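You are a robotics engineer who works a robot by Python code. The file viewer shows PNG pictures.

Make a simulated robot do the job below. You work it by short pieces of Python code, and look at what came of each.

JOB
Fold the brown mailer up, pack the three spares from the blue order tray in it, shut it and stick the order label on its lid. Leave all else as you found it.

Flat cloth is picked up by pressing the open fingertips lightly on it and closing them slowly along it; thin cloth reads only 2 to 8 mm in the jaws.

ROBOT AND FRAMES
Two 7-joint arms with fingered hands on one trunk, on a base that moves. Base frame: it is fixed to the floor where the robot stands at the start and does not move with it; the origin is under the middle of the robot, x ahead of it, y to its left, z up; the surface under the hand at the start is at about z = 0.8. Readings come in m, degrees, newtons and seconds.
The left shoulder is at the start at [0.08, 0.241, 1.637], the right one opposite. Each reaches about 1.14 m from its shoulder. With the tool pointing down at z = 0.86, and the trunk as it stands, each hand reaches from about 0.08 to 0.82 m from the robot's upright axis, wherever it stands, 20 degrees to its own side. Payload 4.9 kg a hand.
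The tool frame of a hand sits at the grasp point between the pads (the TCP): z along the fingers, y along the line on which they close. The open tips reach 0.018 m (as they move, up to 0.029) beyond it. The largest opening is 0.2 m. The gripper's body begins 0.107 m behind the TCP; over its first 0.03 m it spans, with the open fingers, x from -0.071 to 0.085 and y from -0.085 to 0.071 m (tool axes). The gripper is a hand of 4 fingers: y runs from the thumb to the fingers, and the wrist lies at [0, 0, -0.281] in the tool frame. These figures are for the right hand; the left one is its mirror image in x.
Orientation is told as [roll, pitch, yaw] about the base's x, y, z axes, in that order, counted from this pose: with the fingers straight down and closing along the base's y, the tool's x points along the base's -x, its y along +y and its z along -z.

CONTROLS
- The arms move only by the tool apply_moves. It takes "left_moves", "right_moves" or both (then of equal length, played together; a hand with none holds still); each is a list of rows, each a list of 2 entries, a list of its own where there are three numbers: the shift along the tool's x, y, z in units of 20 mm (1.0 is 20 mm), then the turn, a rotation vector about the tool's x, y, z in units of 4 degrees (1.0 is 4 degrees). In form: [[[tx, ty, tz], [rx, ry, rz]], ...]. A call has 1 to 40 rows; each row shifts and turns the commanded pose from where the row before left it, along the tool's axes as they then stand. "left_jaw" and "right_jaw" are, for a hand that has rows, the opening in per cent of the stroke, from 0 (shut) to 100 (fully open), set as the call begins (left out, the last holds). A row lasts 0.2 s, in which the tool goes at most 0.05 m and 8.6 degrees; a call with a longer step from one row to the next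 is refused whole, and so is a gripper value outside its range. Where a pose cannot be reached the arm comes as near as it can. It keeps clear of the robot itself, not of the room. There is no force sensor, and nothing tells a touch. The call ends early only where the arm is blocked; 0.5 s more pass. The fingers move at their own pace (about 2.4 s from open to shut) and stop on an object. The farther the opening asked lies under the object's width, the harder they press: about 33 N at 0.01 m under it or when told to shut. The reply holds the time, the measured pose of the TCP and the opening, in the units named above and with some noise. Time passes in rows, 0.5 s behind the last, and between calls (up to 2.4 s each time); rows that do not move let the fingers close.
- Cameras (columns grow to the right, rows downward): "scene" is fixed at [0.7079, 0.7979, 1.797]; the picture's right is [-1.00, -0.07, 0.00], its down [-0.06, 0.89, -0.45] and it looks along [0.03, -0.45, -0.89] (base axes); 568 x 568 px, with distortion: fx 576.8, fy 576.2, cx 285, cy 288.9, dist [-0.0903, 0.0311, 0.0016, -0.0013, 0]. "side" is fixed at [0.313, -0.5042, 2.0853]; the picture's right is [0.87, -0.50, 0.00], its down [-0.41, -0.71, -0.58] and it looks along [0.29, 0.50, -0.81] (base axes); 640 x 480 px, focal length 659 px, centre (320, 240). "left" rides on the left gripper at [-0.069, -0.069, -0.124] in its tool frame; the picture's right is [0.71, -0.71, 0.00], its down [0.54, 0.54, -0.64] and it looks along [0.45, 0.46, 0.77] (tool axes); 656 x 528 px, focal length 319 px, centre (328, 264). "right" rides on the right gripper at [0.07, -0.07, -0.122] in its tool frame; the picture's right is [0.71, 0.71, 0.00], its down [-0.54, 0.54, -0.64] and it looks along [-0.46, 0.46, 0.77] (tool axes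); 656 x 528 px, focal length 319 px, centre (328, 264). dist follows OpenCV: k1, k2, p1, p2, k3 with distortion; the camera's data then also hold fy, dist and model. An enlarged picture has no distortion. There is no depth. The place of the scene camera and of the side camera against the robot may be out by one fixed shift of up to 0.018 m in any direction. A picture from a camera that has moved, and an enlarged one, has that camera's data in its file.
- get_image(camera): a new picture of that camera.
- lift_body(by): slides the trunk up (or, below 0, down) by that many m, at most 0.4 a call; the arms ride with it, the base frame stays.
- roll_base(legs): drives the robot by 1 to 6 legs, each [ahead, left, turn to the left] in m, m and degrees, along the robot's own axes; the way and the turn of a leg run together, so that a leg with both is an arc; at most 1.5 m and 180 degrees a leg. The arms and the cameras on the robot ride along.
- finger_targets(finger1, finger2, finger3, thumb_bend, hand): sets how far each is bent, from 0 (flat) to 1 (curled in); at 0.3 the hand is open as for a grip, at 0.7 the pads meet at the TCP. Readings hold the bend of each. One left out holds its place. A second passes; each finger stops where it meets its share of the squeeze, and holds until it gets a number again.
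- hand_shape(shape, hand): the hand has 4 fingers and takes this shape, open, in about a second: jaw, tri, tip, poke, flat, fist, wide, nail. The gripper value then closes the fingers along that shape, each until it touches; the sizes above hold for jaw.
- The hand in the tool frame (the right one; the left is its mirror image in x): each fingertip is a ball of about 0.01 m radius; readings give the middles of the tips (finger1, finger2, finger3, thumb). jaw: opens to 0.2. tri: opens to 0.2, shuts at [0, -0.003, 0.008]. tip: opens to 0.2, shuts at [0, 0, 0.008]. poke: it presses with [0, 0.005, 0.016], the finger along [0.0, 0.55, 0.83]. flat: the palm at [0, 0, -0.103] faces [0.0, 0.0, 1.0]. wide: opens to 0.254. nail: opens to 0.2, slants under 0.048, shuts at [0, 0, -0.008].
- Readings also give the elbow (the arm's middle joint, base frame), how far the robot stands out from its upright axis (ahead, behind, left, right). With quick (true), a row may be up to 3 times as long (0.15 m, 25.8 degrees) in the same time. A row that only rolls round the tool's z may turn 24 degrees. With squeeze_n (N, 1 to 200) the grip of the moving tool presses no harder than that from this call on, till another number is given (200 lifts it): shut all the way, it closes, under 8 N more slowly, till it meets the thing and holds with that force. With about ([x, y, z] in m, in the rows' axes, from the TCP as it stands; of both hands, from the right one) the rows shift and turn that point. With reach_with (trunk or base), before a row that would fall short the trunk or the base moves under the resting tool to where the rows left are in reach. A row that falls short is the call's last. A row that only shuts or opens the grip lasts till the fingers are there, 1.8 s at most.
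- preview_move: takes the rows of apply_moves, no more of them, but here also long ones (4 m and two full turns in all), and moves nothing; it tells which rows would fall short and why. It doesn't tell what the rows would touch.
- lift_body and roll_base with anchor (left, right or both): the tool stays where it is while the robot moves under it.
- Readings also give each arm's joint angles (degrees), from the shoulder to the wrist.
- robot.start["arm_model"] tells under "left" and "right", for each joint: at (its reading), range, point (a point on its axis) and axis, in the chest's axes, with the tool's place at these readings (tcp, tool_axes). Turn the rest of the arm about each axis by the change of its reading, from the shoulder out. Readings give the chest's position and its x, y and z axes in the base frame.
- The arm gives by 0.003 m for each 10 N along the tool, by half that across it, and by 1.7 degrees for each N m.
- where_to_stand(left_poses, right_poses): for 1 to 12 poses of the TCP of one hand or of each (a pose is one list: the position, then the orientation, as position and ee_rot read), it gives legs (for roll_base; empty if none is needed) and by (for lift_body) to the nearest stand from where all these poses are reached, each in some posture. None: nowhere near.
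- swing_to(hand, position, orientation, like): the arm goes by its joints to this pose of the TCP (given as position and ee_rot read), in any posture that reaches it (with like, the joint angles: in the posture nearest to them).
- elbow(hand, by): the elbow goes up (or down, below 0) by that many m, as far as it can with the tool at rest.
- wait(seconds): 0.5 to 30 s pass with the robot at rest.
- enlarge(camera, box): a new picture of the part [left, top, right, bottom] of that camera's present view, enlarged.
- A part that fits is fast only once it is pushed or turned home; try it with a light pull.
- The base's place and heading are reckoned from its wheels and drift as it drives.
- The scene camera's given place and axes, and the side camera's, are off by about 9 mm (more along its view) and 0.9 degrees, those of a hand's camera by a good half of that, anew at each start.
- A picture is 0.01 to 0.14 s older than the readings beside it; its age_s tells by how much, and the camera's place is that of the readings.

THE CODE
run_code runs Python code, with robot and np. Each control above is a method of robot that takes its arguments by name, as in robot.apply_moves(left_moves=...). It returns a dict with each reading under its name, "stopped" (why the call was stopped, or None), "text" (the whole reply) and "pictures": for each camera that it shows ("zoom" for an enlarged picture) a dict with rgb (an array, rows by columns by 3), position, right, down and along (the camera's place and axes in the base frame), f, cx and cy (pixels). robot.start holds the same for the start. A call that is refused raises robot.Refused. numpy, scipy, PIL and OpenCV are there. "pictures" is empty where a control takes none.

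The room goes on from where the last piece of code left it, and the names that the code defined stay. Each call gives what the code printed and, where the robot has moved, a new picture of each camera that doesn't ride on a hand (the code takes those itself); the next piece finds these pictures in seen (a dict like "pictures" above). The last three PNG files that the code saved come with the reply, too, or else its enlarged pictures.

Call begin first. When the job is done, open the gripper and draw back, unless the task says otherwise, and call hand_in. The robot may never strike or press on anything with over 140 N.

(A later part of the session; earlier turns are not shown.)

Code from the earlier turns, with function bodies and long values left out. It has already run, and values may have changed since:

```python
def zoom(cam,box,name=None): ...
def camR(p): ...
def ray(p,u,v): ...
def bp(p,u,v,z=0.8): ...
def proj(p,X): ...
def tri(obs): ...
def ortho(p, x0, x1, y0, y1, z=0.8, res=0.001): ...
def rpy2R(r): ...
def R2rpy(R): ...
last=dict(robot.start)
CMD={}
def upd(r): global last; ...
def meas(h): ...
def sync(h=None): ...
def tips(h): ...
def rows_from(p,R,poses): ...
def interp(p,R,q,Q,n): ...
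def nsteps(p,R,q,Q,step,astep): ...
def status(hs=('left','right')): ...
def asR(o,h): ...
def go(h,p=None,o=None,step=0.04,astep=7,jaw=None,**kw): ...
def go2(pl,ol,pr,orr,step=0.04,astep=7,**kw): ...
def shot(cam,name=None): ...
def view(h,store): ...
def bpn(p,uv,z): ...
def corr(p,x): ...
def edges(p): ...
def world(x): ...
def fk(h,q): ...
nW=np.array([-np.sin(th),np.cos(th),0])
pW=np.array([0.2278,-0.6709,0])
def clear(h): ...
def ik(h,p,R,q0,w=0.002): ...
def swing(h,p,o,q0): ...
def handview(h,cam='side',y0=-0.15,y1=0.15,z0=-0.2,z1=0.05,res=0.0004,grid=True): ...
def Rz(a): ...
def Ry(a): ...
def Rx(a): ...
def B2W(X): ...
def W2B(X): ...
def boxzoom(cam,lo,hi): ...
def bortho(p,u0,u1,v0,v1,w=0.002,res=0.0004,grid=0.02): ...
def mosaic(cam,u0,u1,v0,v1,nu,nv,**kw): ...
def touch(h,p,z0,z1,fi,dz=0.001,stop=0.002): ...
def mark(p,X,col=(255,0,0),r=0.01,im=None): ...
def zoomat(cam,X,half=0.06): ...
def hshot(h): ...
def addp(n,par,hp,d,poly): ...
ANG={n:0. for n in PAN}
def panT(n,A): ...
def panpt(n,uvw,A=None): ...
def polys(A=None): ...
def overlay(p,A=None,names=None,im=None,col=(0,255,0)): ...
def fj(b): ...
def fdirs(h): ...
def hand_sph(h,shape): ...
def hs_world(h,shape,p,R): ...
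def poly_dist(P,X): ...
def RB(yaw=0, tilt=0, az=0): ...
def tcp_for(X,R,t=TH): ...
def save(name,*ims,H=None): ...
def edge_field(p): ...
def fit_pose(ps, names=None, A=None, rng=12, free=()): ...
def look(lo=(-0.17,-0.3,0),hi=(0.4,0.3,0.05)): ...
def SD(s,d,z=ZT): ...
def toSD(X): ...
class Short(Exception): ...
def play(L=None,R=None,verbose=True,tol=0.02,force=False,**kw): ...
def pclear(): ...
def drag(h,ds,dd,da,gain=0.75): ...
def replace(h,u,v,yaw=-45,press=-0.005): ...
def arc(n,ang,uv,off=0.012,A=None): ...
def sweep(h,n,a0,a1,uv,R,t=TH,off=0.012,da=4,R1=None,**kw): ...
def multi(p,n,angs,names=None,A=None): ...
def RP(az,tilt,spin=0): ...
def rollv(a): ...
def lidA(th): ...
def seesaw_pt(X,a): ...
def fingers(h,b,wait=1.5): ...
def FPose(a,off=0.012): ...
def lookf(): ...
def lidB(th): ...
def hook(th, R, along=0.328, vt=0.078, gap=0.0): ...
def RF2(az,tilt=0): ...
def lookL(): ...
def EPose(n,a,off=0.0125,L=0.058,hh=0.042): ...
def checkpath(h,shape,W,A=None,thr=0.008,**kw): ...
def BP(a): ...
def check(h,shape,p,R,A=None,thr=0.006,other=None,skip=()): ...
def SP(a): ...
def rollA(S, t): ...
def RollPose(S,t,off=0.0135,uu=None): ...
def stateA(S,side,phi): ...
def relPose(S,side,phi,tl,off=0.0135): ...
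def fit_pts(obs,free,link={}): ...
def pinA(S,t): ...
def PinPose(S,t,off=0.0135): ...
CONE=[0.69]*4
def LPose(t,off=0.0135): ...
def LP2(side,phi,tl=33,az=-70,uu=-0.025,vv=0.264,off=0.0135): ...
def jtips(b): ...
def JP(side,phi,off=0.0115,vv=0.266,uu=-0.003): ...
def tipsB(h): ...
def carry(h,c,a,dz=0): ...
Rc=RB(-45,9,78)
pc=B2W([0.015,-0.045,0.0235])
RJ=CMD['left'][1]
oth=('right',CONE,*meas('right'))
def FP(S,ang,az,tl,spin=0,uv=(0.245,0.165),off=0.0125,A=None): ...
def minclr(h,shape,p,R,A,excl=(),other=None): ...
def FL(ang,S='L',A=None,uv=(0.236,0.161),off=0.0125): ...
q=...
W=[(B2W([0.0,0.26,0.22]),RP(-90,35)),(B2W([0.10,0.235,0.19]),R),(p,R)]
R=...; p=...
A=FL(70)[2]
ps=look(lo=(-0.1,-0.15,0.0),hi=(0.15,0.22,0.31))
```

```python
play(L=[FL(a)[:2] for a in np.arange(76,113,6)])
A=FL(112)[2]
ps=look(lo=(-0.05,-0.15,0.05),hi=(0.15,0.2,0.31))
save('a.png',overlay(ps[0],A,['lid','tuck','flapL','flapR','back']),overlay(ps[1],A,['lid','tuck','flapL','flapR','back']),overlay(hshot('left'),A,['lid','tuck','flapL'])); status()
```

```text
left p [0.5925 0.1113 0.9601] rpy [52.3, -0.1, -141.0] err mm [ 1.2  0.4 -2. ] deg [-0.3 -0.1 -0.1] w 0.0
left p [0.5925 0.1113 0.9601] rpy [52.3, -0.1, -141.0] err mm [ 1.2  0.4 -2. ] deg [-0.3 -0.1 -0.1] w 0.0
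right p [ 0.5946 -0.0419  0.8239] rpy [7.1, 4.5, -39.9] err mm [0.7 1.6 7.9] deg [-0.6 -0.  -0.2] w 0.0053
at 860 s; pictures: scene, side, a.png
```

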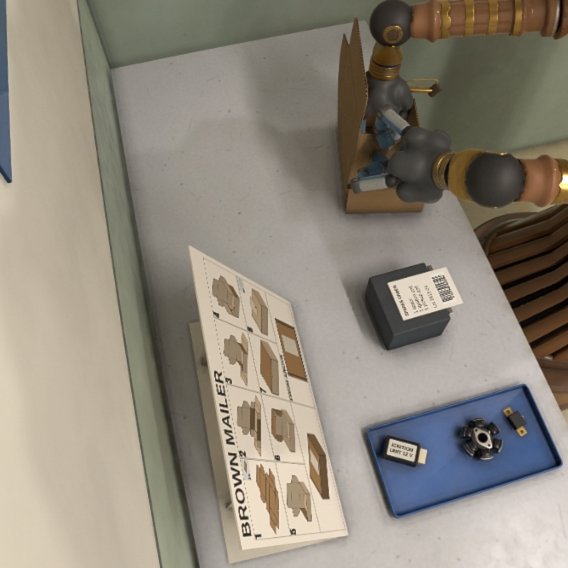

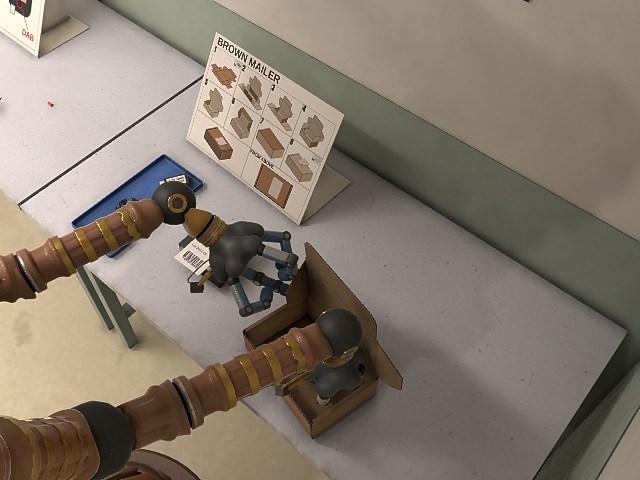

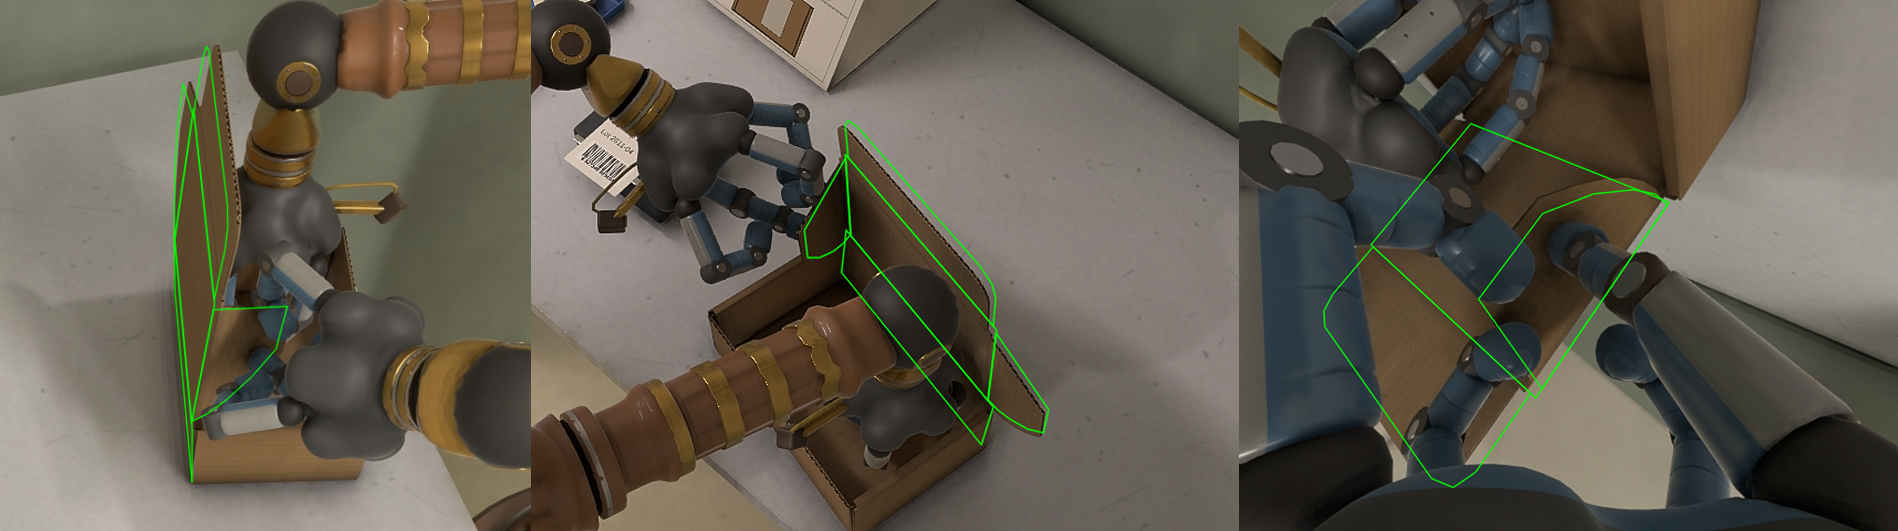

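```python
play(L=[FL(a)[:2] for a in np.arange(117,138,5)])
A=FL(137)[2]
ps=look(lo=(-0.05,-0.15,0.05),hi=(0.15,0.2,0.31))
save('a.png',overlay(ps[0],A,['lid','tuck','flapL','flapR','back']),overlay(ps[1],A,['lid','tuck','flapL','flapR','back']),overlay(hshot('left'),A,['lid','tuck','flapL'])); status(); print(tipsB('left'))
z=zoomat('side',B2W([0.06,0.09,0.17]),0.09)
save('b.png',z['rgb'],multi(z,'flapL',[120,130,140]))
```

```text
left p [0.6017 0.0925 0.9607] rpy [52.2, -0.3, -127.6] err mm [ 1.1  3.2 -1.7] deg [-0.4  0.   0. ] w 0.0
left p [0.6017 0.0925 0.9607] rpy [52.2, -0.3, -127.6] err mm [ 1.1  3.2 -1.7] deg [-0.4  0.   0. ] w 0.0
right p [ 0.5949 -0.0415  0.8242] rpy [7.1, 4.4, -39.9] err mm [1.  2.  8.2] deg [-0.7 -0.1 -0.2] w 0.0052
[[-0.012   0.0847  0.1845]
 [ 0.0274  0.0938  0.2108]
 [ 0.035   0.1331  0.1849]
 [ 0.0384  0.0832  0.155 ]]
at 861 s; pictures: scene, side, a.png, b.png
```

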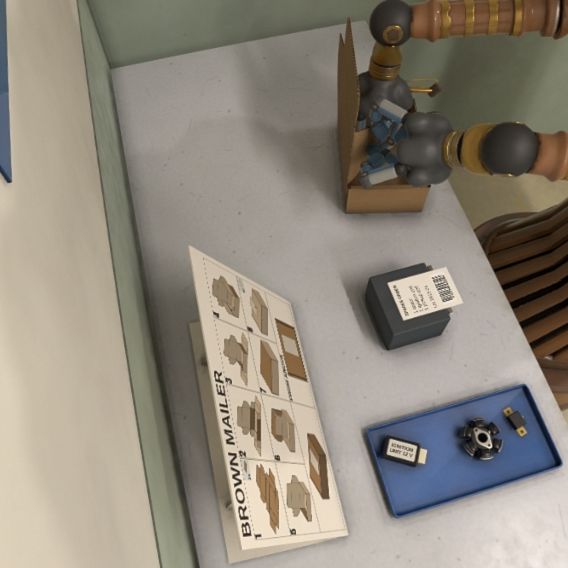

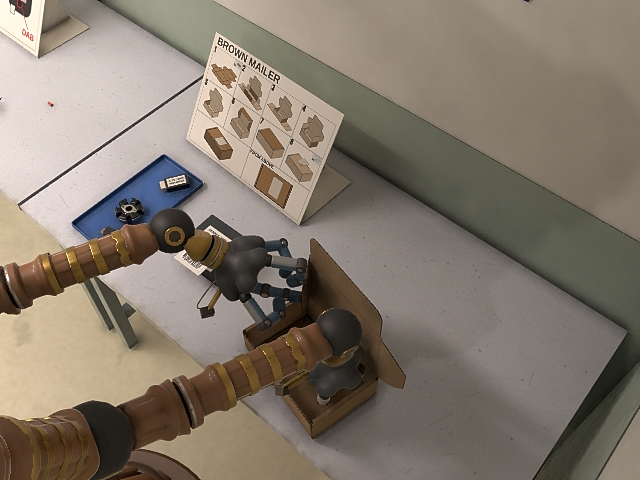

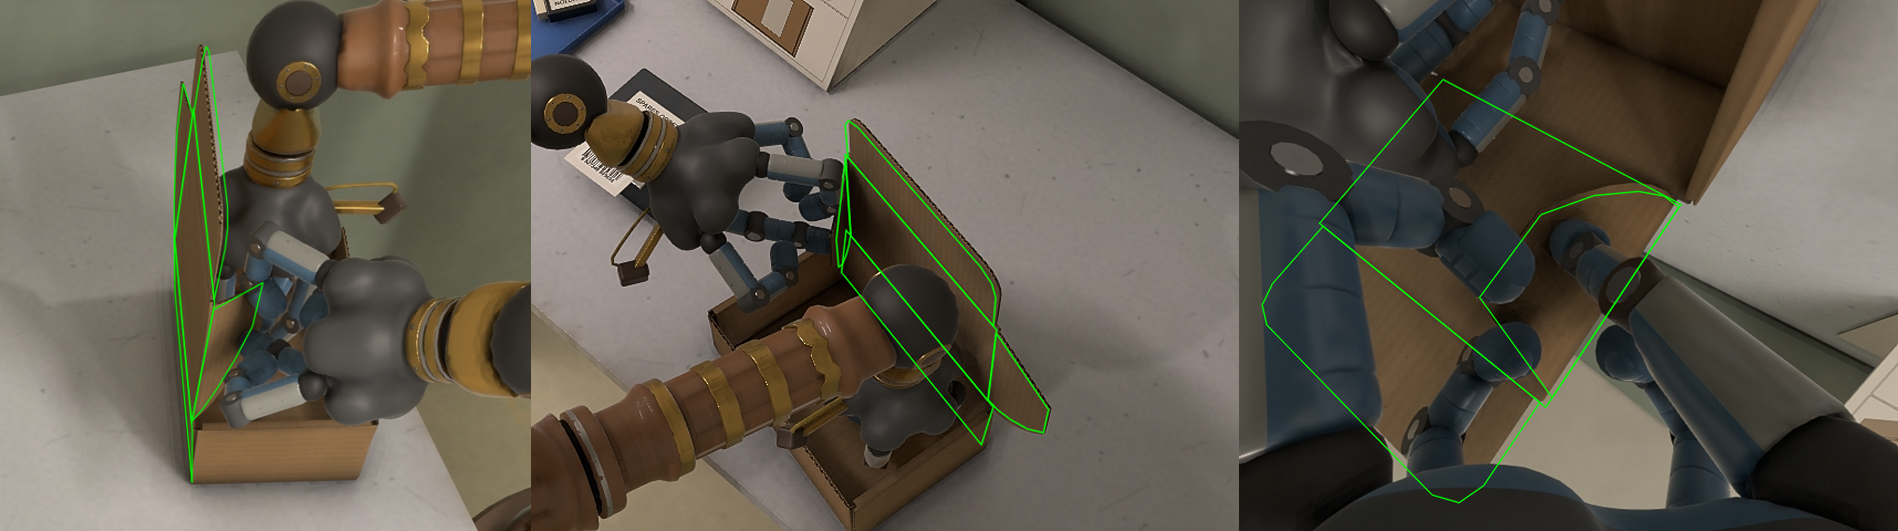

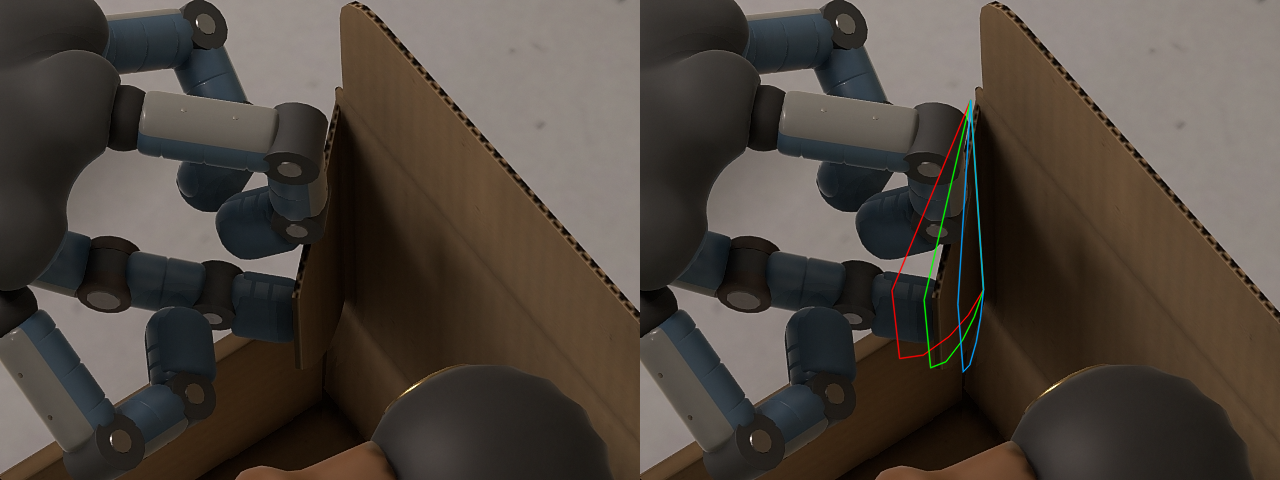

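```python
play(L=[FL(a)[:2] for a in np.arange(132,62,-6)])
p,R=CMD['left']; go('left',p-0.04*R[:,2],R); upd(robot.wait(seconds=2))
ANG['flapL']=90
ps=look(lo=(-0.05,-0.15,0.05),hi=(0.15,0.2,0.31))
z=zoomat('side',B2W([0.06,0.09,0.17]),0.09)
save('a.png',overlay(ps[0],None,['lid','tuck','flapL','flapR','back']),z['rgb'],multi(z,'flapL',[80,90,100]))
```

```text
left p [0.6016 0.1558 0.9613] rpy [52.6, 0.0, -165.6] err mm [ 1.6  2.8 -1.2] deg [-0.6 -0.1  0.2] w 0.0
left p [0.596  0.1856 0.985 ] rpy [52.5, -0.1, -165.4] err mm [ 3.7  2.  -2.1] deg [-0.5 -0.   0.4] w 0.0
at 867 s; pictures: scene, side, a.png
```

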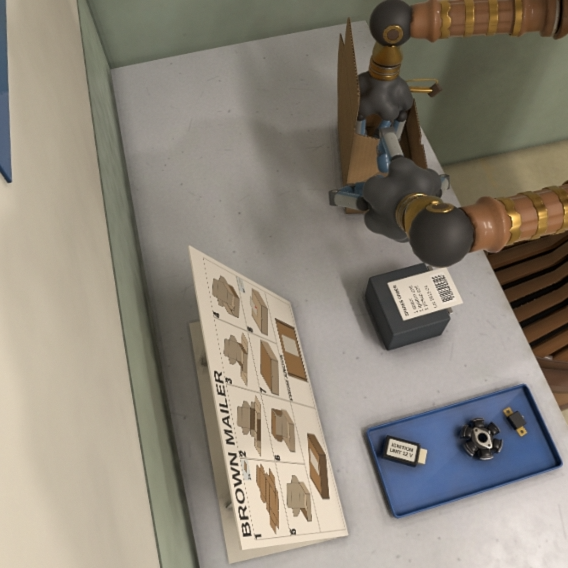

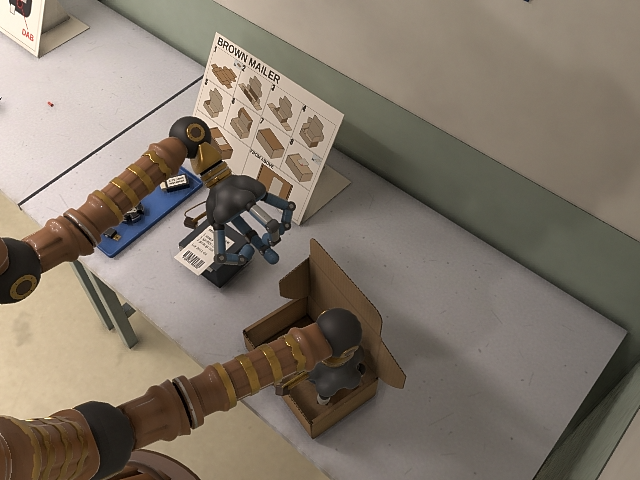

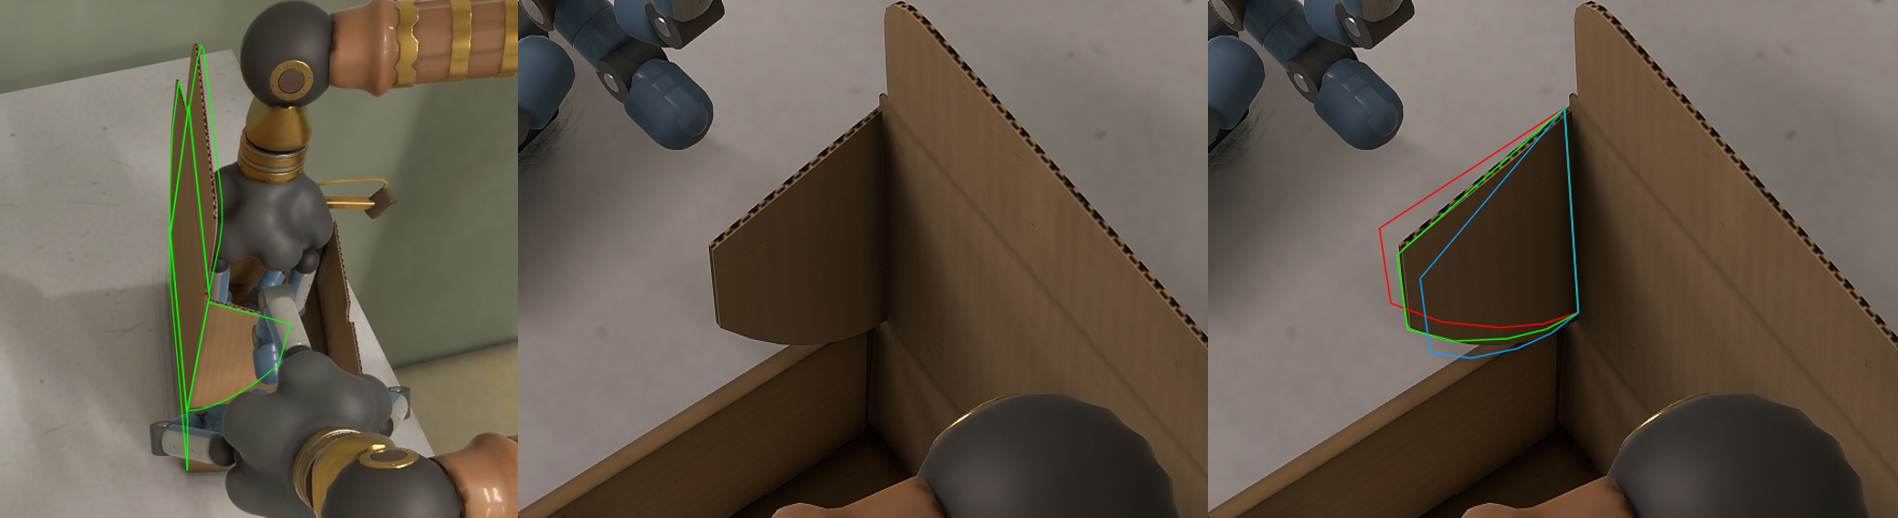

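```python
ANG.update(flapL=89,lid=5.3)
go('left',B2W([-0.10,0.25,0.22]),RB(-135,8,0))
Rc=CMD['right'][1]
W=[(B2W([0.008,-0.045,0.04]),Rc),(B2W([-0.005,-0.045,0.13]),RB(-45,8,30)),(B2W([-0.06,-0.2,0.22]),RP(70,25))]
checkpath('right',CONE,W)
go('right',*W[0],step=0.01); go('right',*W[1],step=0.03); go('right',*W[2]); clear('right')
Rl=RB(-135,3,-90); pl=B2W([0.018,0.012,0.0225])
print(check('left',CONE,pl,Rl,thr=0.015))
oth=('left',CONE,pl,Rl)
for ang in [-10,30,60,90,120,137]:
    res=[]
    for az in range(130,9,-20):
        for tl in [28,36,44,52]:
                p,R,A=FP('R',ang,az,tl,0,uv=(0.24,0.161))
                m=minclr('right','poke',p,R,A,excl=('flapR/f3.tip','flapR/f3.2'),other=oth); m2=minclr('right','poke',p,R,A,excl=('flapR/f3.tip',),other=oth)
                w=p-0.281*R[:,2]
                res.append((min(m[0],m2[0]+8),az,tl,round((w-pW)@nW,3),m[1]))
    print(ang,[r for r in sorted(res,reverse=True) if r[3]>0.1][:5])
```

```text
left p [0.4525 0.241  1.0169] rpy [5.9, 5.4, -128.5] err mm [ 0.3  0.8 -3.1] deg [-0.3 -0.   0.3] w 0.0
leg 0 {'floor/f2.tip': 2, 'innerR/f3.0': 8, 'floor/f1.tip': 5, 'floor/f3.2': 7, 'table/f2.tip': 4, 'lid/palm': 5, 'table/f0.tip': 6, 'floor/f0.tip': 4, 'stripR/f3.0': 8, 'innerR/f2.0': 7, 'stripR/f2.0': 7, 'table/f1.tip': 7, 'floor/f2.2': 8, 'table/f3.tip': 3, 'floor/f3.tip': 1}
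leg 1 {}
leg 2 {}
right p [ 0.5875 -0.0407  0.8387] rpy [7.4, 4.8, -39.7] err mm [-2.4  1.5 -1.3] deg [-0.2  0.  -0. ] w 0.0064
right p [ 0.5726 -0.0435  0.9278] rpy [7.7, -2.0, -38.8] err mm [-4.4 -0.  -2.2] deg [0.  0.1 0.4] w 0.0064
right p [ 0.5341 -0.1996  1.0184] rpy [25.1, 0.1, -13.9] err mm [-4.1  3.7 -1.6] deg [0.1 0.1 0.2] w 0.0064
right elbow [ 0.1004 -0.3391  1.1798] wall clr elbow 0.355 wrist 0.244 q [-78.8, -13.2, 78.3, 112.0, 37.6, -99.1, -65.0]
floor/f0.2:9 floor/f0.tip:2 floor/f1.2:9 floor/f1.tip:2 floor/f2.2:7 floor/f2.tip:1 floor/f3.2:7 floor/f3.tip:1 back/f1.0:15 back/f1.1:14 back/f2.0:15 back/f2.1:14 lid/f1.0:12 lid/f2.0:12 lid/palm:-6 table/f0.2:11 table/f0.tip:4 table/f1.2:11 table/f1.tip:4 table/f2.2:9 table/f2.tip:3 table/f3.2:9 table/f3.tip:3
-10 [(13, 130, 52, np.float64(0.138), 'flapR/f1.2'), (10, 110, 52, np.float64(0.115), 'flapR/f1.tip'), (9, 130, 44, np.float64(0.162), 'flapR/f1.2'), (8, 110, 44, np.float64(0.142), 'flapR/f1.tip'), (5, 110, 36, np.float64(0.173), 'flapR/f1.2')]
30 [(14, 130, 52, np.float64(0.144), 'flapR/f1.2'), (14, 110, 52, np.float64(0.121), 'flapR/f1.2'), (13, 90, 52, np.float64(0.126), 'flapR/f1.2'), (10, 70, 52, np.float64(0.158), 'flapR/f1.tip'), (8, 130, 44, np.float64(0.168), 'flapR/f1.2')]
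60 [(13, 130, 52, np.float64(0.163), 'flapR/f1.2'), (13, 110, 52, np.float64(0.141), 'flapR/f1.2'), (13, 90, 52, np.float64(0.145), 'flapR/f1.2'), (13, 70, 52, np.float64(0.177), 'flapR/f1.2'), (11, 50, 52, np.float64(0.231), 'flapR/f1.2')]
90 [(13, 110, 52, np.float64(0.167), 'flapR/f1.2'), (13, 90, 52, np.float64(0.172), 'flapR/f1.2'), (13, 70, 52, np.float64(0.203), 'flapR/f1.2'), (13, 50, 52, np.float64(0.258), 'flapR/f1.2'), (12, 30, 52, np.float64(0.328), 'flapR/f1.2')]
120 [(13, 70, 52, np.float64(0.23), 'flapR/f1.2'), (13, 50, 52, np.float64(0.284), 'flapR/f1.2'), (11, 30, 52, np.float64(0.355), 'hand/f0.2'), (8, 70, 44, np.float64(0.252), 'flapR/f1.2'), (8, 50, 44, np.float64(0.3), 'flapR/f1.2')]
137 [(9, 70, 52, np.float64(0.242), 'flapR/f2.2'), (9, 50, 52, np.float64(0.296), 'hand/f3.tip'), (7, 50, 44, np.float64(0.313), 'flapR/f1.2'), (5, 70, 44, np.float64(0.265), 'flapR/f2.2'), (4, 50, 36, np.float64(0.331), 'flapR/f1.2')]
at 875 s; pictures: scene, side
```

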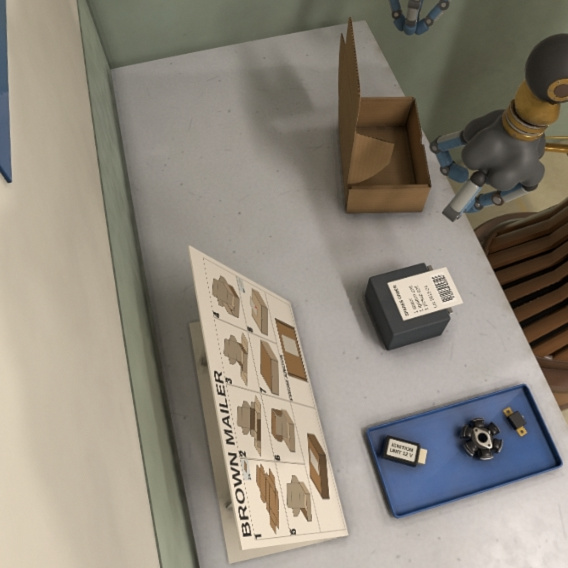

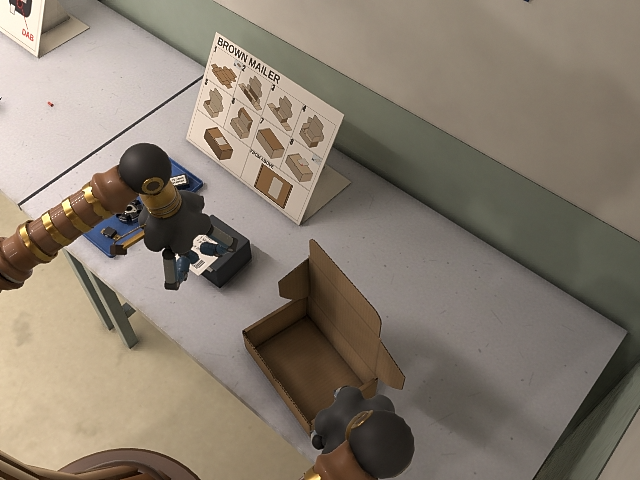

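```python
ps=look(lo=(-0.12,-0.2,0),hi=(0.15,0.2,0.3))
fit_pose(ps,names=['floor','front','back','lid','tuck','flapL','flapR','sideL','sideR'],free=('lid','flapL','flapR'),rng=6)
upd(robot.hand_shape(shape='jaw',hand='left')); play(L=[CMD['left']]*11,left_jaw=3)
Rl=RB(-135,3,-80); pl=B2W([0.013,0.02,0.0225])
W=[(B2W([-0.06,0.05,0.16]),RB(-135,6,0)),(B2W([0.0,0.02,0.11]),RB(-135,4,-20)),(pl+[0,0,0.012],Rl)]
checkpath('left',CONE,W,other=('right',CONE,*meas('right')))
p=B2W([-0.05,-0.25,0.23]); go('right',p,RP(75,35)); print(check('right',[0.3]*4,*CMD['right'],thr=0.03))
upd(robot.hand_shape(shape='poke',hand='right'))
for w in W: go('left',*w)
go('left',pl-[0,0,0.007],Rl,step=0.005)
oth=('left',CONE,*meas('left'))
def FR(ang,A=None,uv=(0.24,0.161),off=0.0125):
    az=np.interp(ang,[-10,10,45,90,120,140],[110,108,94,74,58,52]); tl=np.interp(ang,[0,60],[47,52])
    return FP('R',ang,az,tl,0,uv,off,A)
q=np.array(last['right_joint angles'])
for a in [-14,0,20,45,70,90,110,125,137]:
    p,R,A=FR(a); q,e=ik('right',p,R,q); print(a,W2B(p).round(3),np.round(q),round(e,3),check('right','poke',p,R,A if a>0 else ANG,thr=0.008,other=oth))
print([j['range'] for j in robot.start['arm_model']['right']['joints']] if 'joints' in robot.start['arm_model']['right'] else robot.start['arm_model']['right'])
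```

```text
pose [ 0.5763  0.0014  5.7678  5.5712 87.8573  0.741 ] n 542 med 0.32
left p [0.4517 0.2409 1.0149] rpy [5.7, 5.3, -128.6] err mm [-0.5  0.7 -5.1] deg [-0.3  0.2  0.2] w 0.0064
leg 0 {}
leg 1 {}
leg 2 {'lid/palm': -1}
right p [ 0.5495 -0.2513  1.0293] rpy [35.1, -0.1, -8.9] err mm [-2.2  1.1 -0.7] deg [ 0.1 -0.1  0.3] w 0.0064

left p [0.5139 0.0476 0.9581] rpy [4.5, 4.1, -128.9] err mm [ 2.3  2.5 -1.9] deg [-0.3 -0.1  0.2] w 0.0064
left p [0.5764 0.0243 0.9068] rpy [3.6, 1.6, -129.1] err mm [ 2.1  3.  -3.2] deg [-0.1  0.1  0.1] w 0.0064
left p [0.5908 0.0257 0.831 ] rpy [2.4, -1.8, -128.9] err mm [ 3.6  3.1 -3.5] deg [-0.   0.1  0.4] w 0.0064
left p [0.5905 0.0254 0.8222] rpy [2.2, -1.4, -128.8] err mm [3.3 2.8 6.7] deg [ 0.4 -0.   0.5] w 0.0072
-14 [ 0.109 -0.162  0.169] [-106.  -31.   90.   87.   75.  -77.  -99.] 15.47 flapR/f0.tip:8
0 [ 0.097 -0.167  0.169] [-106.  -31.   90.   87.   76.  -78.  -99.] 14.299 flapR/f3.2:4 flapR/f3.tip:1
20 [ 0.078 -0.168  0.168] [-106.  -31.   90.   85.   78.  -77.  -97.] 11.789 flapR/f3.2:5 flapR/f3.tip:0
45 [ 0.055 -0.161  0.168] [-106.  -30.   90.   84.   80.  -75.  -92.] 7.67 flapR/f3.2:7 flapR/f3.tip:0
70 [ 0.037 -0.145  0.167] [-106.  -28.   90.   83.   80.  -71.  -86.] 3.486 flapR/f3.tip:0
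90 [ 0.029 -0.128  0.167] [-106.  -26.   90.   84.   77.  -68.  -79.] 0.573 flapR/f3.tip:0
110 [ 0.027 -0.109  0.167] [-95. -21.  82.  90.  68. -62. -69.] 0.001 flapR/f3.tip:1
125 [ 0.03  -0.095  0.167] [-88. -19.  73.  94.  62. -56. -61.] 0.0 flapR/f3.tip:1
137 [ 0.034 -0.085  0.167] [-85. -18.  70.  95.  58. -54. -57.] 0.0 flapR/f3.tip:0
{'at': [1.33, 25.99, -26.83, 88.64, 12.21, -111.56, -62.32], 'range': [[-107.0, 107.0], [-66.0, 124.0], [-147.0, 147.0], [2.0, 147.0], [-164.0, 164.0], [-115.0, 115.0], [-172.0, 172.0]], 'point': [[0.0737, -0.2427, 0.1105], [0.0741, -0.2426, 0.0002], [0.1333, -0.2439, -0.1202], [0.305, -0.2289, -0.3848], [0.431, -0.1726, -0.373], [0.6615, -0.0514, -0.2684], [0.6619, -0.0514, -0.3384]], 'axis': [[0.0036, 0.001, -1.0], [-0.0233, -0.9997, -0.0011], [0.4413, -0.0093, -0.8973], [0.3841, -0.9017, 0.1982], [0.8213, 0.4318, 0.3729], [0.4646, -0.8855, 0.0021], [0.0061, 0.0009, -1.0]], 'slides': [False, False, False, False, False, False, False], 'tcp': [0.6632, -0.0512, -0.5491], 'tool_axes': [[-1.0, -0.0001, -0.0061], [-0.0001, 1.0, 0.0009], [0.0061, 0.0009, -1.0]]}
at 890 s; pictures: scene, side, 1212_zoom.png, 1213_zoom.png
```

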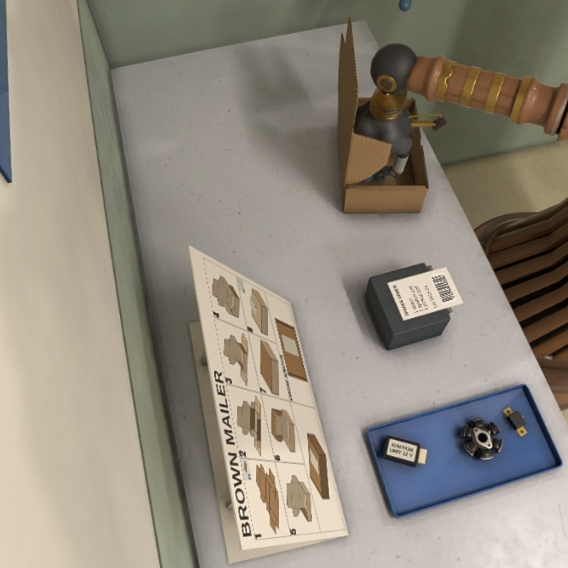

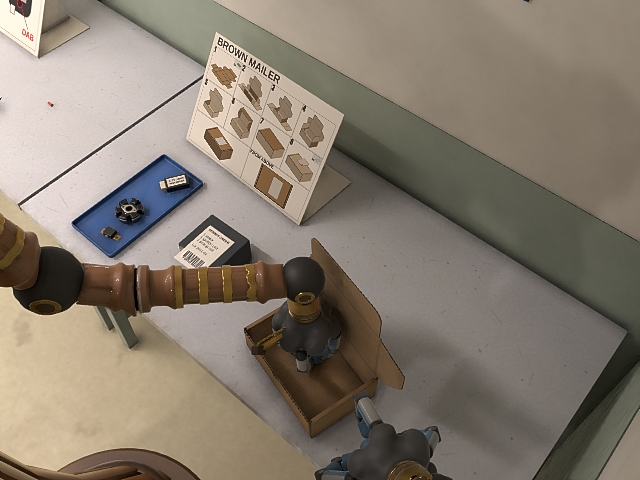

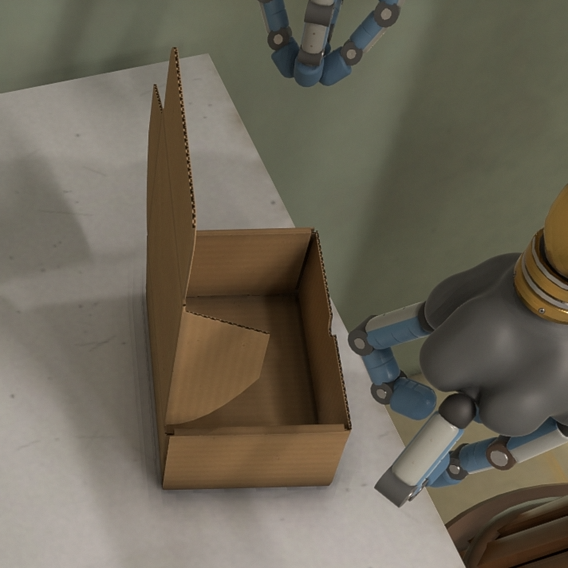

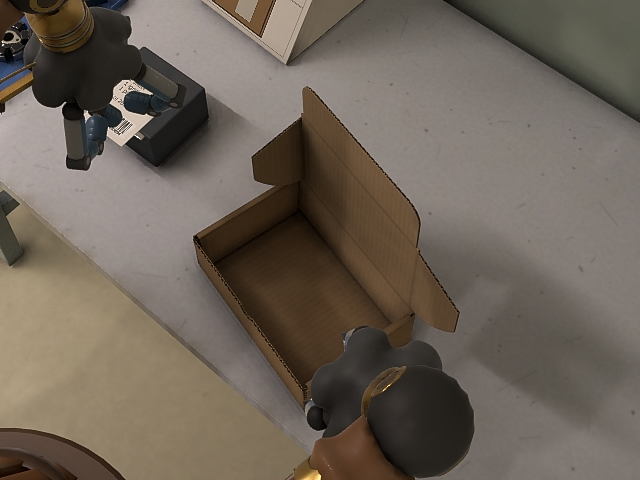

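```python
qa=np.array(last['right_joint angles']); print(qa)
p,R=CMD['right']
qb,e=ik('right',p,R,np.array([-10,0,-5,105,20,-90,0.])); print(qb.round(),e)
for t in np.linspace(0,1,7):
    o=fk('right',qa+(qb-qa)*t); print(round(t,2),np.round(o[0]-p,3), np.round(o[2],3) if len(o)>2 else '')
q=qb
for a in [-14,0,20,45,70,90,110,125,137]:
    p,R,A=FR(a); q,e=ik('right',p,R,q); print(a,W2B(p).round(3),np.round(q),round(e,3))
```

```text
[-87.2 -16.3  95.1 104.7  52.2 -99.5 -76.8]
[  11.    4.   10.  104.   36. -111.  -89.] 0.0009744924039572548
0.0 [-0.007  0.001  0.001] [[ 0.075 -0.244  1.726]
 [ 0.076 -0.244  1.616]
 [ 0.074 -0.281  1.487]
 [ 0.112 -0.374  1.188]
 [ 0.249 -0.394  1.185]
 [ 0.518 -0.411  1.261]
 [ 0.525 -0.371  1.204]]
0.17 [-0.047  0.012 -0.031] [[ 0.075 -0.244  1.726]
 [ 0.076 -0.244  1.616]
 [ 0.066 -0.272  1.485]
 [ 0.085 -0.345  1.178]
 [ 0.22  -0.371  1.167]
 [ 0.492 -0.405  1.226]
 [ 0.495 -0.364  1.17 ]]
0.33 [-0.066  0.03  -0.046] [[ 0.075 -0.244  1.726]
 [ 0.076 -0.244  1.616]
 [ 0.063 -0.262  1.484]
 [ 0.074 -0.312  1.172]
 [ 0.208 -0.343  1.156]
 [ 0.48  -0.393  1.207]
 [ 0.481 -0.35   1.152]]
0.5 [-0.065  0.046 -0.046] [[ 0.075 -0.244  1.726]
 [ 0.076 -0.244  1.616]
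 [ 0.065 -0.252  1.482]
 [ 0.08  -0.282  1.168]
 [ 0.213 -0.318  1.152]
 [ 0.481 -0.382  1.203]
 [ 0.482 -0.338  1.149]]
0.67 [-0.048  0.049 -0.035] [[ 0.075 -0.244  1.726]
 [ 0.076 -0.244  1.616]
 [ 0.07  -0.246  1.482]
 [ 0.098 -0.262  1.168]
 [ 0.23  -0.302  1.155]
 [ 0.493 -0.379  1.213]
 [ 0.496 -0.335  1.158]]
0.83 [-0.024  0.035 -0.018] [[ 0.075 -0.244  1.726]
 [ 0.076 -0.244  1.616]
 [ 0.078 -0.244  1.482]
 [ 0.122 -0.256  1.169]
 [ 0.253 -0.301  1.163]
 [ 0.51  -0.389  1.233]
 [ 0.515 -0.346  1.178]]
1.0 [0. 0. 0.] [[ 0.075 -0.244  1.726]
 [ 0.076 -0.244  1.616]
 [ 0.086 -0.246  1.482]
 [ 0.148 -0.264  1.173]
 [ 0.277 -0.314  1.174]
 [ 0.526 -0.411  1.26 ]
 [ 0.532 -0.372  1.203]]
-14 [ 0.109 -0.162  0.169] [   6.   43.    3.   30.   36. -101. -126.] 0.005
0 [ 0.097 -0.167  0.169] [   7.   39.    3.   38.   37. -104. -123.] 0.0
20 [ 0.078 -0.168  0.168] [   7.   32.    6.   48.   39. -106. -118.] 0.0
45 [ 0.055 -0.161  0.168] [   6.   23.    9.   62.   43. -105. -109.] 0.0
70 [ 0.037 -0.145  0.167] [  3.  14.  11.  75.  48. -99. -99.] 0.0
90 [ 0.029 -0.128  0.167] [  1.   7.  11.  83.  50. -92. -91.] 0.0
110 [ 0.027 -0.109  0.167] [ -1.   1.  10.  90.  51. -81. -81.] 0.0
125 [ 0.03  -0.095  0.167] [ -2.  -2.   8.  94.  50. -74. -74.] 0.0
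137 [ 0.034 -0.085  0.167] [ -3.  -4.   6.  95.  48. -69. -70.] 0.0
at 890 s; pictures: none, as the robot has not moved
```

```python
p=np.array([0.54,-0.27,1.05]); R=RP(75,40); go('right',p,R)
swing('right',p,R,[5,4,5,104,36,-105,-85])
p,R,A=FR(-14)
W=[(B2W([0.03,-0.25,0.22]),RP(95,45)),(B2W([0.105,-0.215,0.19]),R),(p,R)]
checkpath('right','poke',W,other=oth,thr=0.02)
go('right',*W[0]); clear('right')
```

```text
right p [ 0.5365 -0.2659  1.0493] rpy [39.9, -0.3, -8.9] err mm [-3.5  4.1 -0.7] deg [-0.1 -0.3  0.3] w 0.0
ik [  30.    4.   -5.  104.   43. -114.  -90.] 0.005
right p [ 0.5399 -0.2697  1.0505] rpy [39.9, -0.2, -9.0] err mm [-0.1  0.3  0.5] deg [-0.1 -0.2  0.2] w 0.0
right elbow [ 0.1456 -0.2728  1.1713] wall clr elbow 0.403 wrist 0.117 q [22.5, 3.9, 3.4, 104.8, 42.5, -114.8, -90.5]
leg 0 {'rwall/wrist': 8}
leg 1 {'rwall/wrist': 8}
leg 2 {'flapR/f0.tip': 8, 'flapR/f1.2': 18, 'flapR/f3.tip': 12, 'flapR/f3.2': 15, 'flapR/f0.2': 8}
right p [ 0.6302 -0.2451  1.0193] rpy [45.2, 0.2, 11.1] err mm [-1.1 -0.8 -0.7] deg [0.2 0.2 0.3] w 0.0
right elbow [ 0.2751 -0.3098  1.2156] wall clr elbow 0.325 wrist 0.071 q [19.6, 21.8, -1.3, 74.3, 43.4, -115.0, -107.1]
at 899 s; pictures: scene, side
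```

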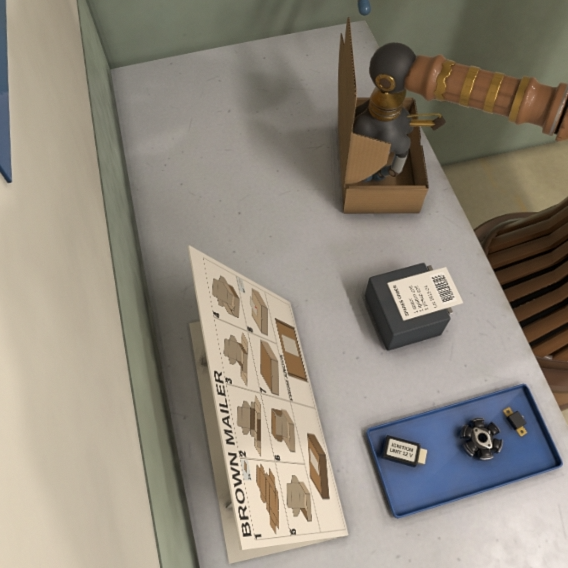

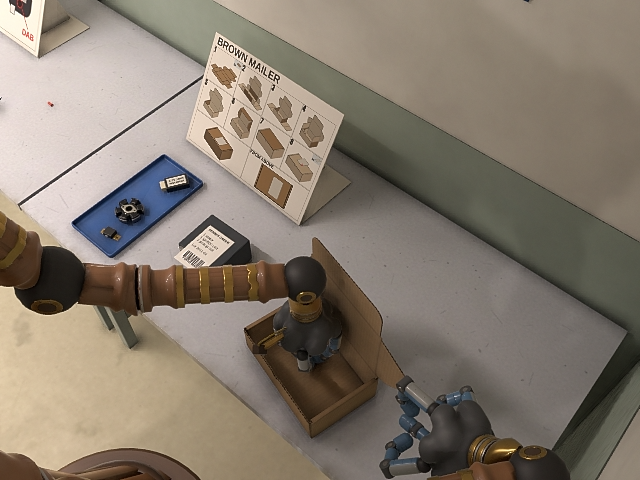

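```python
p,R,A=FR(-14)
W=[(B2W([0.06,-0.215,0.205]),RP(100,44)),(B2W([0.108,-0.195,0.185]),R),(p,R)]
checkpath('right','poke',W,other=oth,thr=0.012)
for w in W: print(round((w[0]-0.281*w[1][:,2]-pW)@nW,3))
for w in W: go('right',*w,step=0.02); clear('right')
play(R=[FR(a)[:2] for a in np.arange(-8,113,6)]); clear('right')
A=FR(112)[2]
ps=look(lo=(-0.05,-0.2,0.05),hi=(0.15,0.15,0.31))
save('a.png',overlay(ps[0],A,['lid','tuck','flapL','flapR','back']),overlay(ps[1],A,['lid','tuck','flapL','flapR','back']),overlay(hshot('right'),A,['lid','tuck','flapR'])); status()
```

```text
leg 0 {}
leg 1 {'flapR/f3.tip': 6}
leg 2 {'flapR/f0.tip': 8, 'flapR/f0.2': 8}
0.101
0.1
0.132
right p [ 0.658  -0.2063  1.0038] rpy [44.1, 0.2, 15.7] err mm [ 0.4  0.2 -1.2] deg [ 0.   0.2 -0.1] w 0.0
right elbow [ 0.3038 -0.3037  1.2311] wall clr elbow 0.321 wrist 0.101 q [16.0, 26.0, -3.8, 66.4, 42.7, -111.1, -109.4]
right p [ 0.704  -0.181   0.9834] rpy [47.1, 0.0, 25.8] err mm [ 0.6  0.8 -1.6] deg [0.1 0.  0. ] w 0.0
right elbow [ 0.4004 -0.3067  1.3123] wall clr elbow 0.287 wrist 0.100 q [12.2, 41.9, -6.8, 35.1, 43.3, -104.1, -123.8]
right p [ 0.7007 -0.1464  0.9669] rpy [47.1, 0.1, 25.9] err mm [-0.3  2.4 -2.2] deg [0.  0.1 0.1] w 0.0
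right elbow [ 0.4002 -0.2897  1.3037] wall clr elbow 0.303 wrist 0.134 q [9.6, 40.8, -6.5, 34.8, 43.8, -101.4, -122.7]
right p [ 0.6127 -0.1039  0.9677] rpy [52.0, 0.0, -21.9] err mm [-1.3 -1.2  0.5] deg [0.  0.  0.1] w 0.0
right elbow [ 0.12   -0.2482  1.1684] wall clr elbow 0.435 wrist 0.241 q [7.1, -0.1, 1.4, 92.0, 51.1, -80.7, -80.3]
left p [0.5922 0.0247 0.8234] rpy [2.1, -1.4, -129.2] err mm [5.  2.1 7.9] deg [0.5 0.1 0.1] w 0.006
right p [ 0.6127 -0.1039  0.9677] rpy [52.0, 0.0, -21.9] err mm [-1.3 -1.2  0.5] deg [0.  0.  0.1] w 0.0
at 907 s; pictures: scene, side, a.png
```

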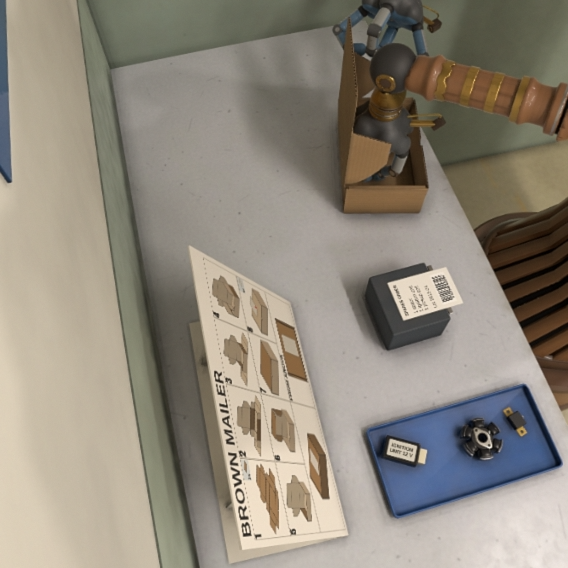

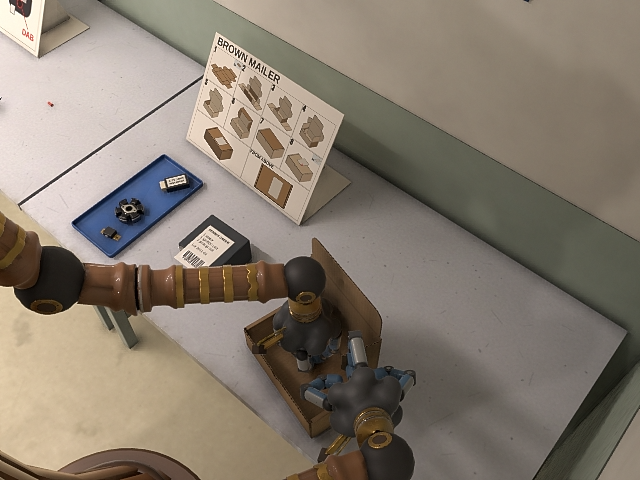

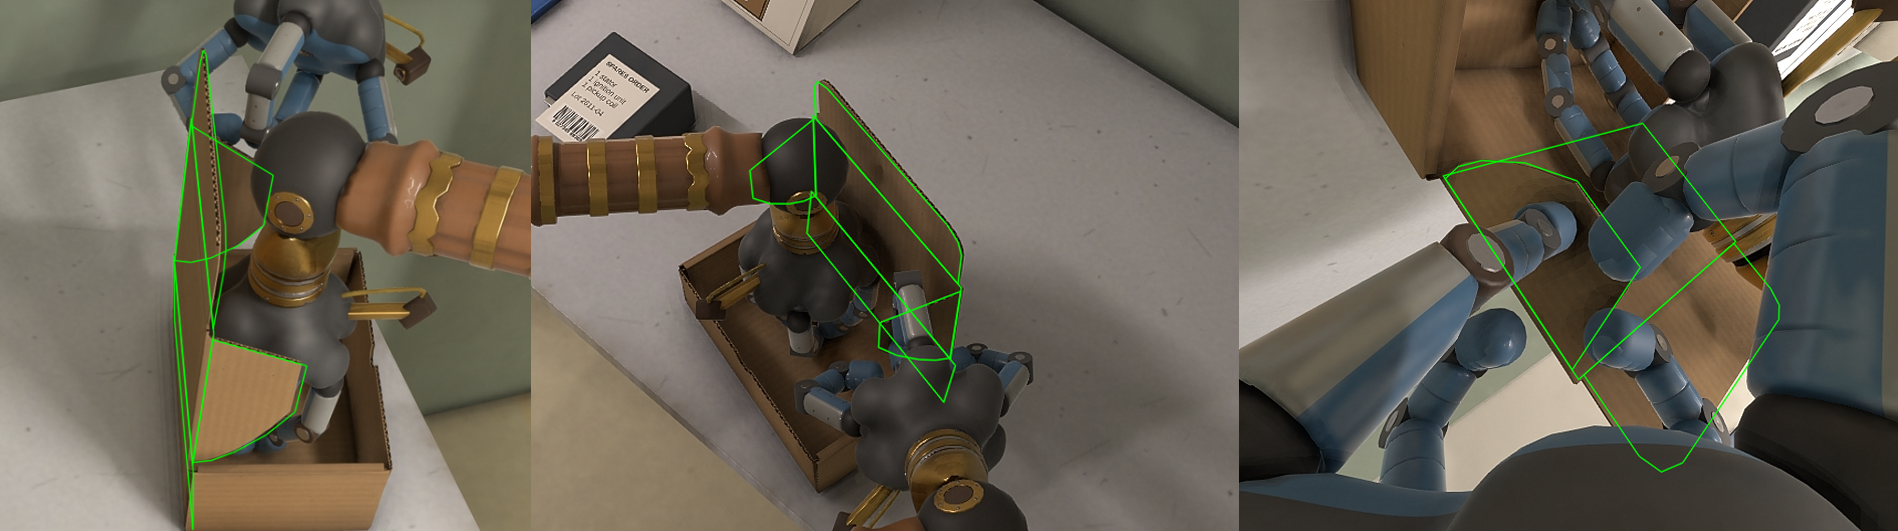

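```python
print(check('left',CONE,*meas('left'),A=FR(136)[2],thr=0.008))
play(R=[FR(a)[:2] for a in np.arange(118,139,5)])
A=FR(136)[2]
a=overlay(hshot('right'),A,['lid','tuck','flapR'])
play(R=[FR(a_)[:2] for a_ in np.arange(132,68,-6)])
p,R=CMD['right']; go('right',B2W([-0.04,-0.2,0.22]),RP(60,40)); clear('right'); upd(robot.wait(seconds=2))
ANG['flapR']=90
z=zoomat('side',B2W([0.06,-0.1,0.16]),0.09); z2=zoomat('scene',B2W([0.06,-0.1,0.16]),0.1); hp=hshot('right')
save('a.png',a,multi(hp,'flapR',[80,90,100]))
save('b.png',z['rgb'],multi(z,'flapR',[80,90,100]),multi(z2,'flapR',[80,90,100]))
```

```text
floor/f0.tip:3 floor/f1.tip:3 floor/f2.tip:2 floor/f3.tip:2 lid/palm:-6 table/f0.tip:5 table/f1.tip:5 table/f2.tip:4 table/f3.tip:4
right p [ 0.6182 -0.0787  0.9686] rpy [52.0, 0.1, -31.7] err mm [-1.2  0.6  1.3] deg [ 0.1  0.1 -0.1] w 0.0
right p [ 0.6285 -0.1387  0.9679] rpy [52.2, 0.0, -2.4] err mm [ 1.6 -0.9  0.6] deg [ 0.2 -0.  -0.2] w 0.0
right p [ 0.5582 -0.2016  1.0224] rpy [39.9, -0.1, -24.2] err mm [ 1.6 -0.   2.4] deg [-0.1 -0.1  0. ] w 0.0
right elbow [ 0.0874 -0.2464  1.1648] wall clr elbow 0.447 wrist 0.203 q [12.3, -3.8, 4.6, 109.4, 40.3, -97.0, -74.5]
at 916 s; pictures: scene, side, a.png, b.png
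```

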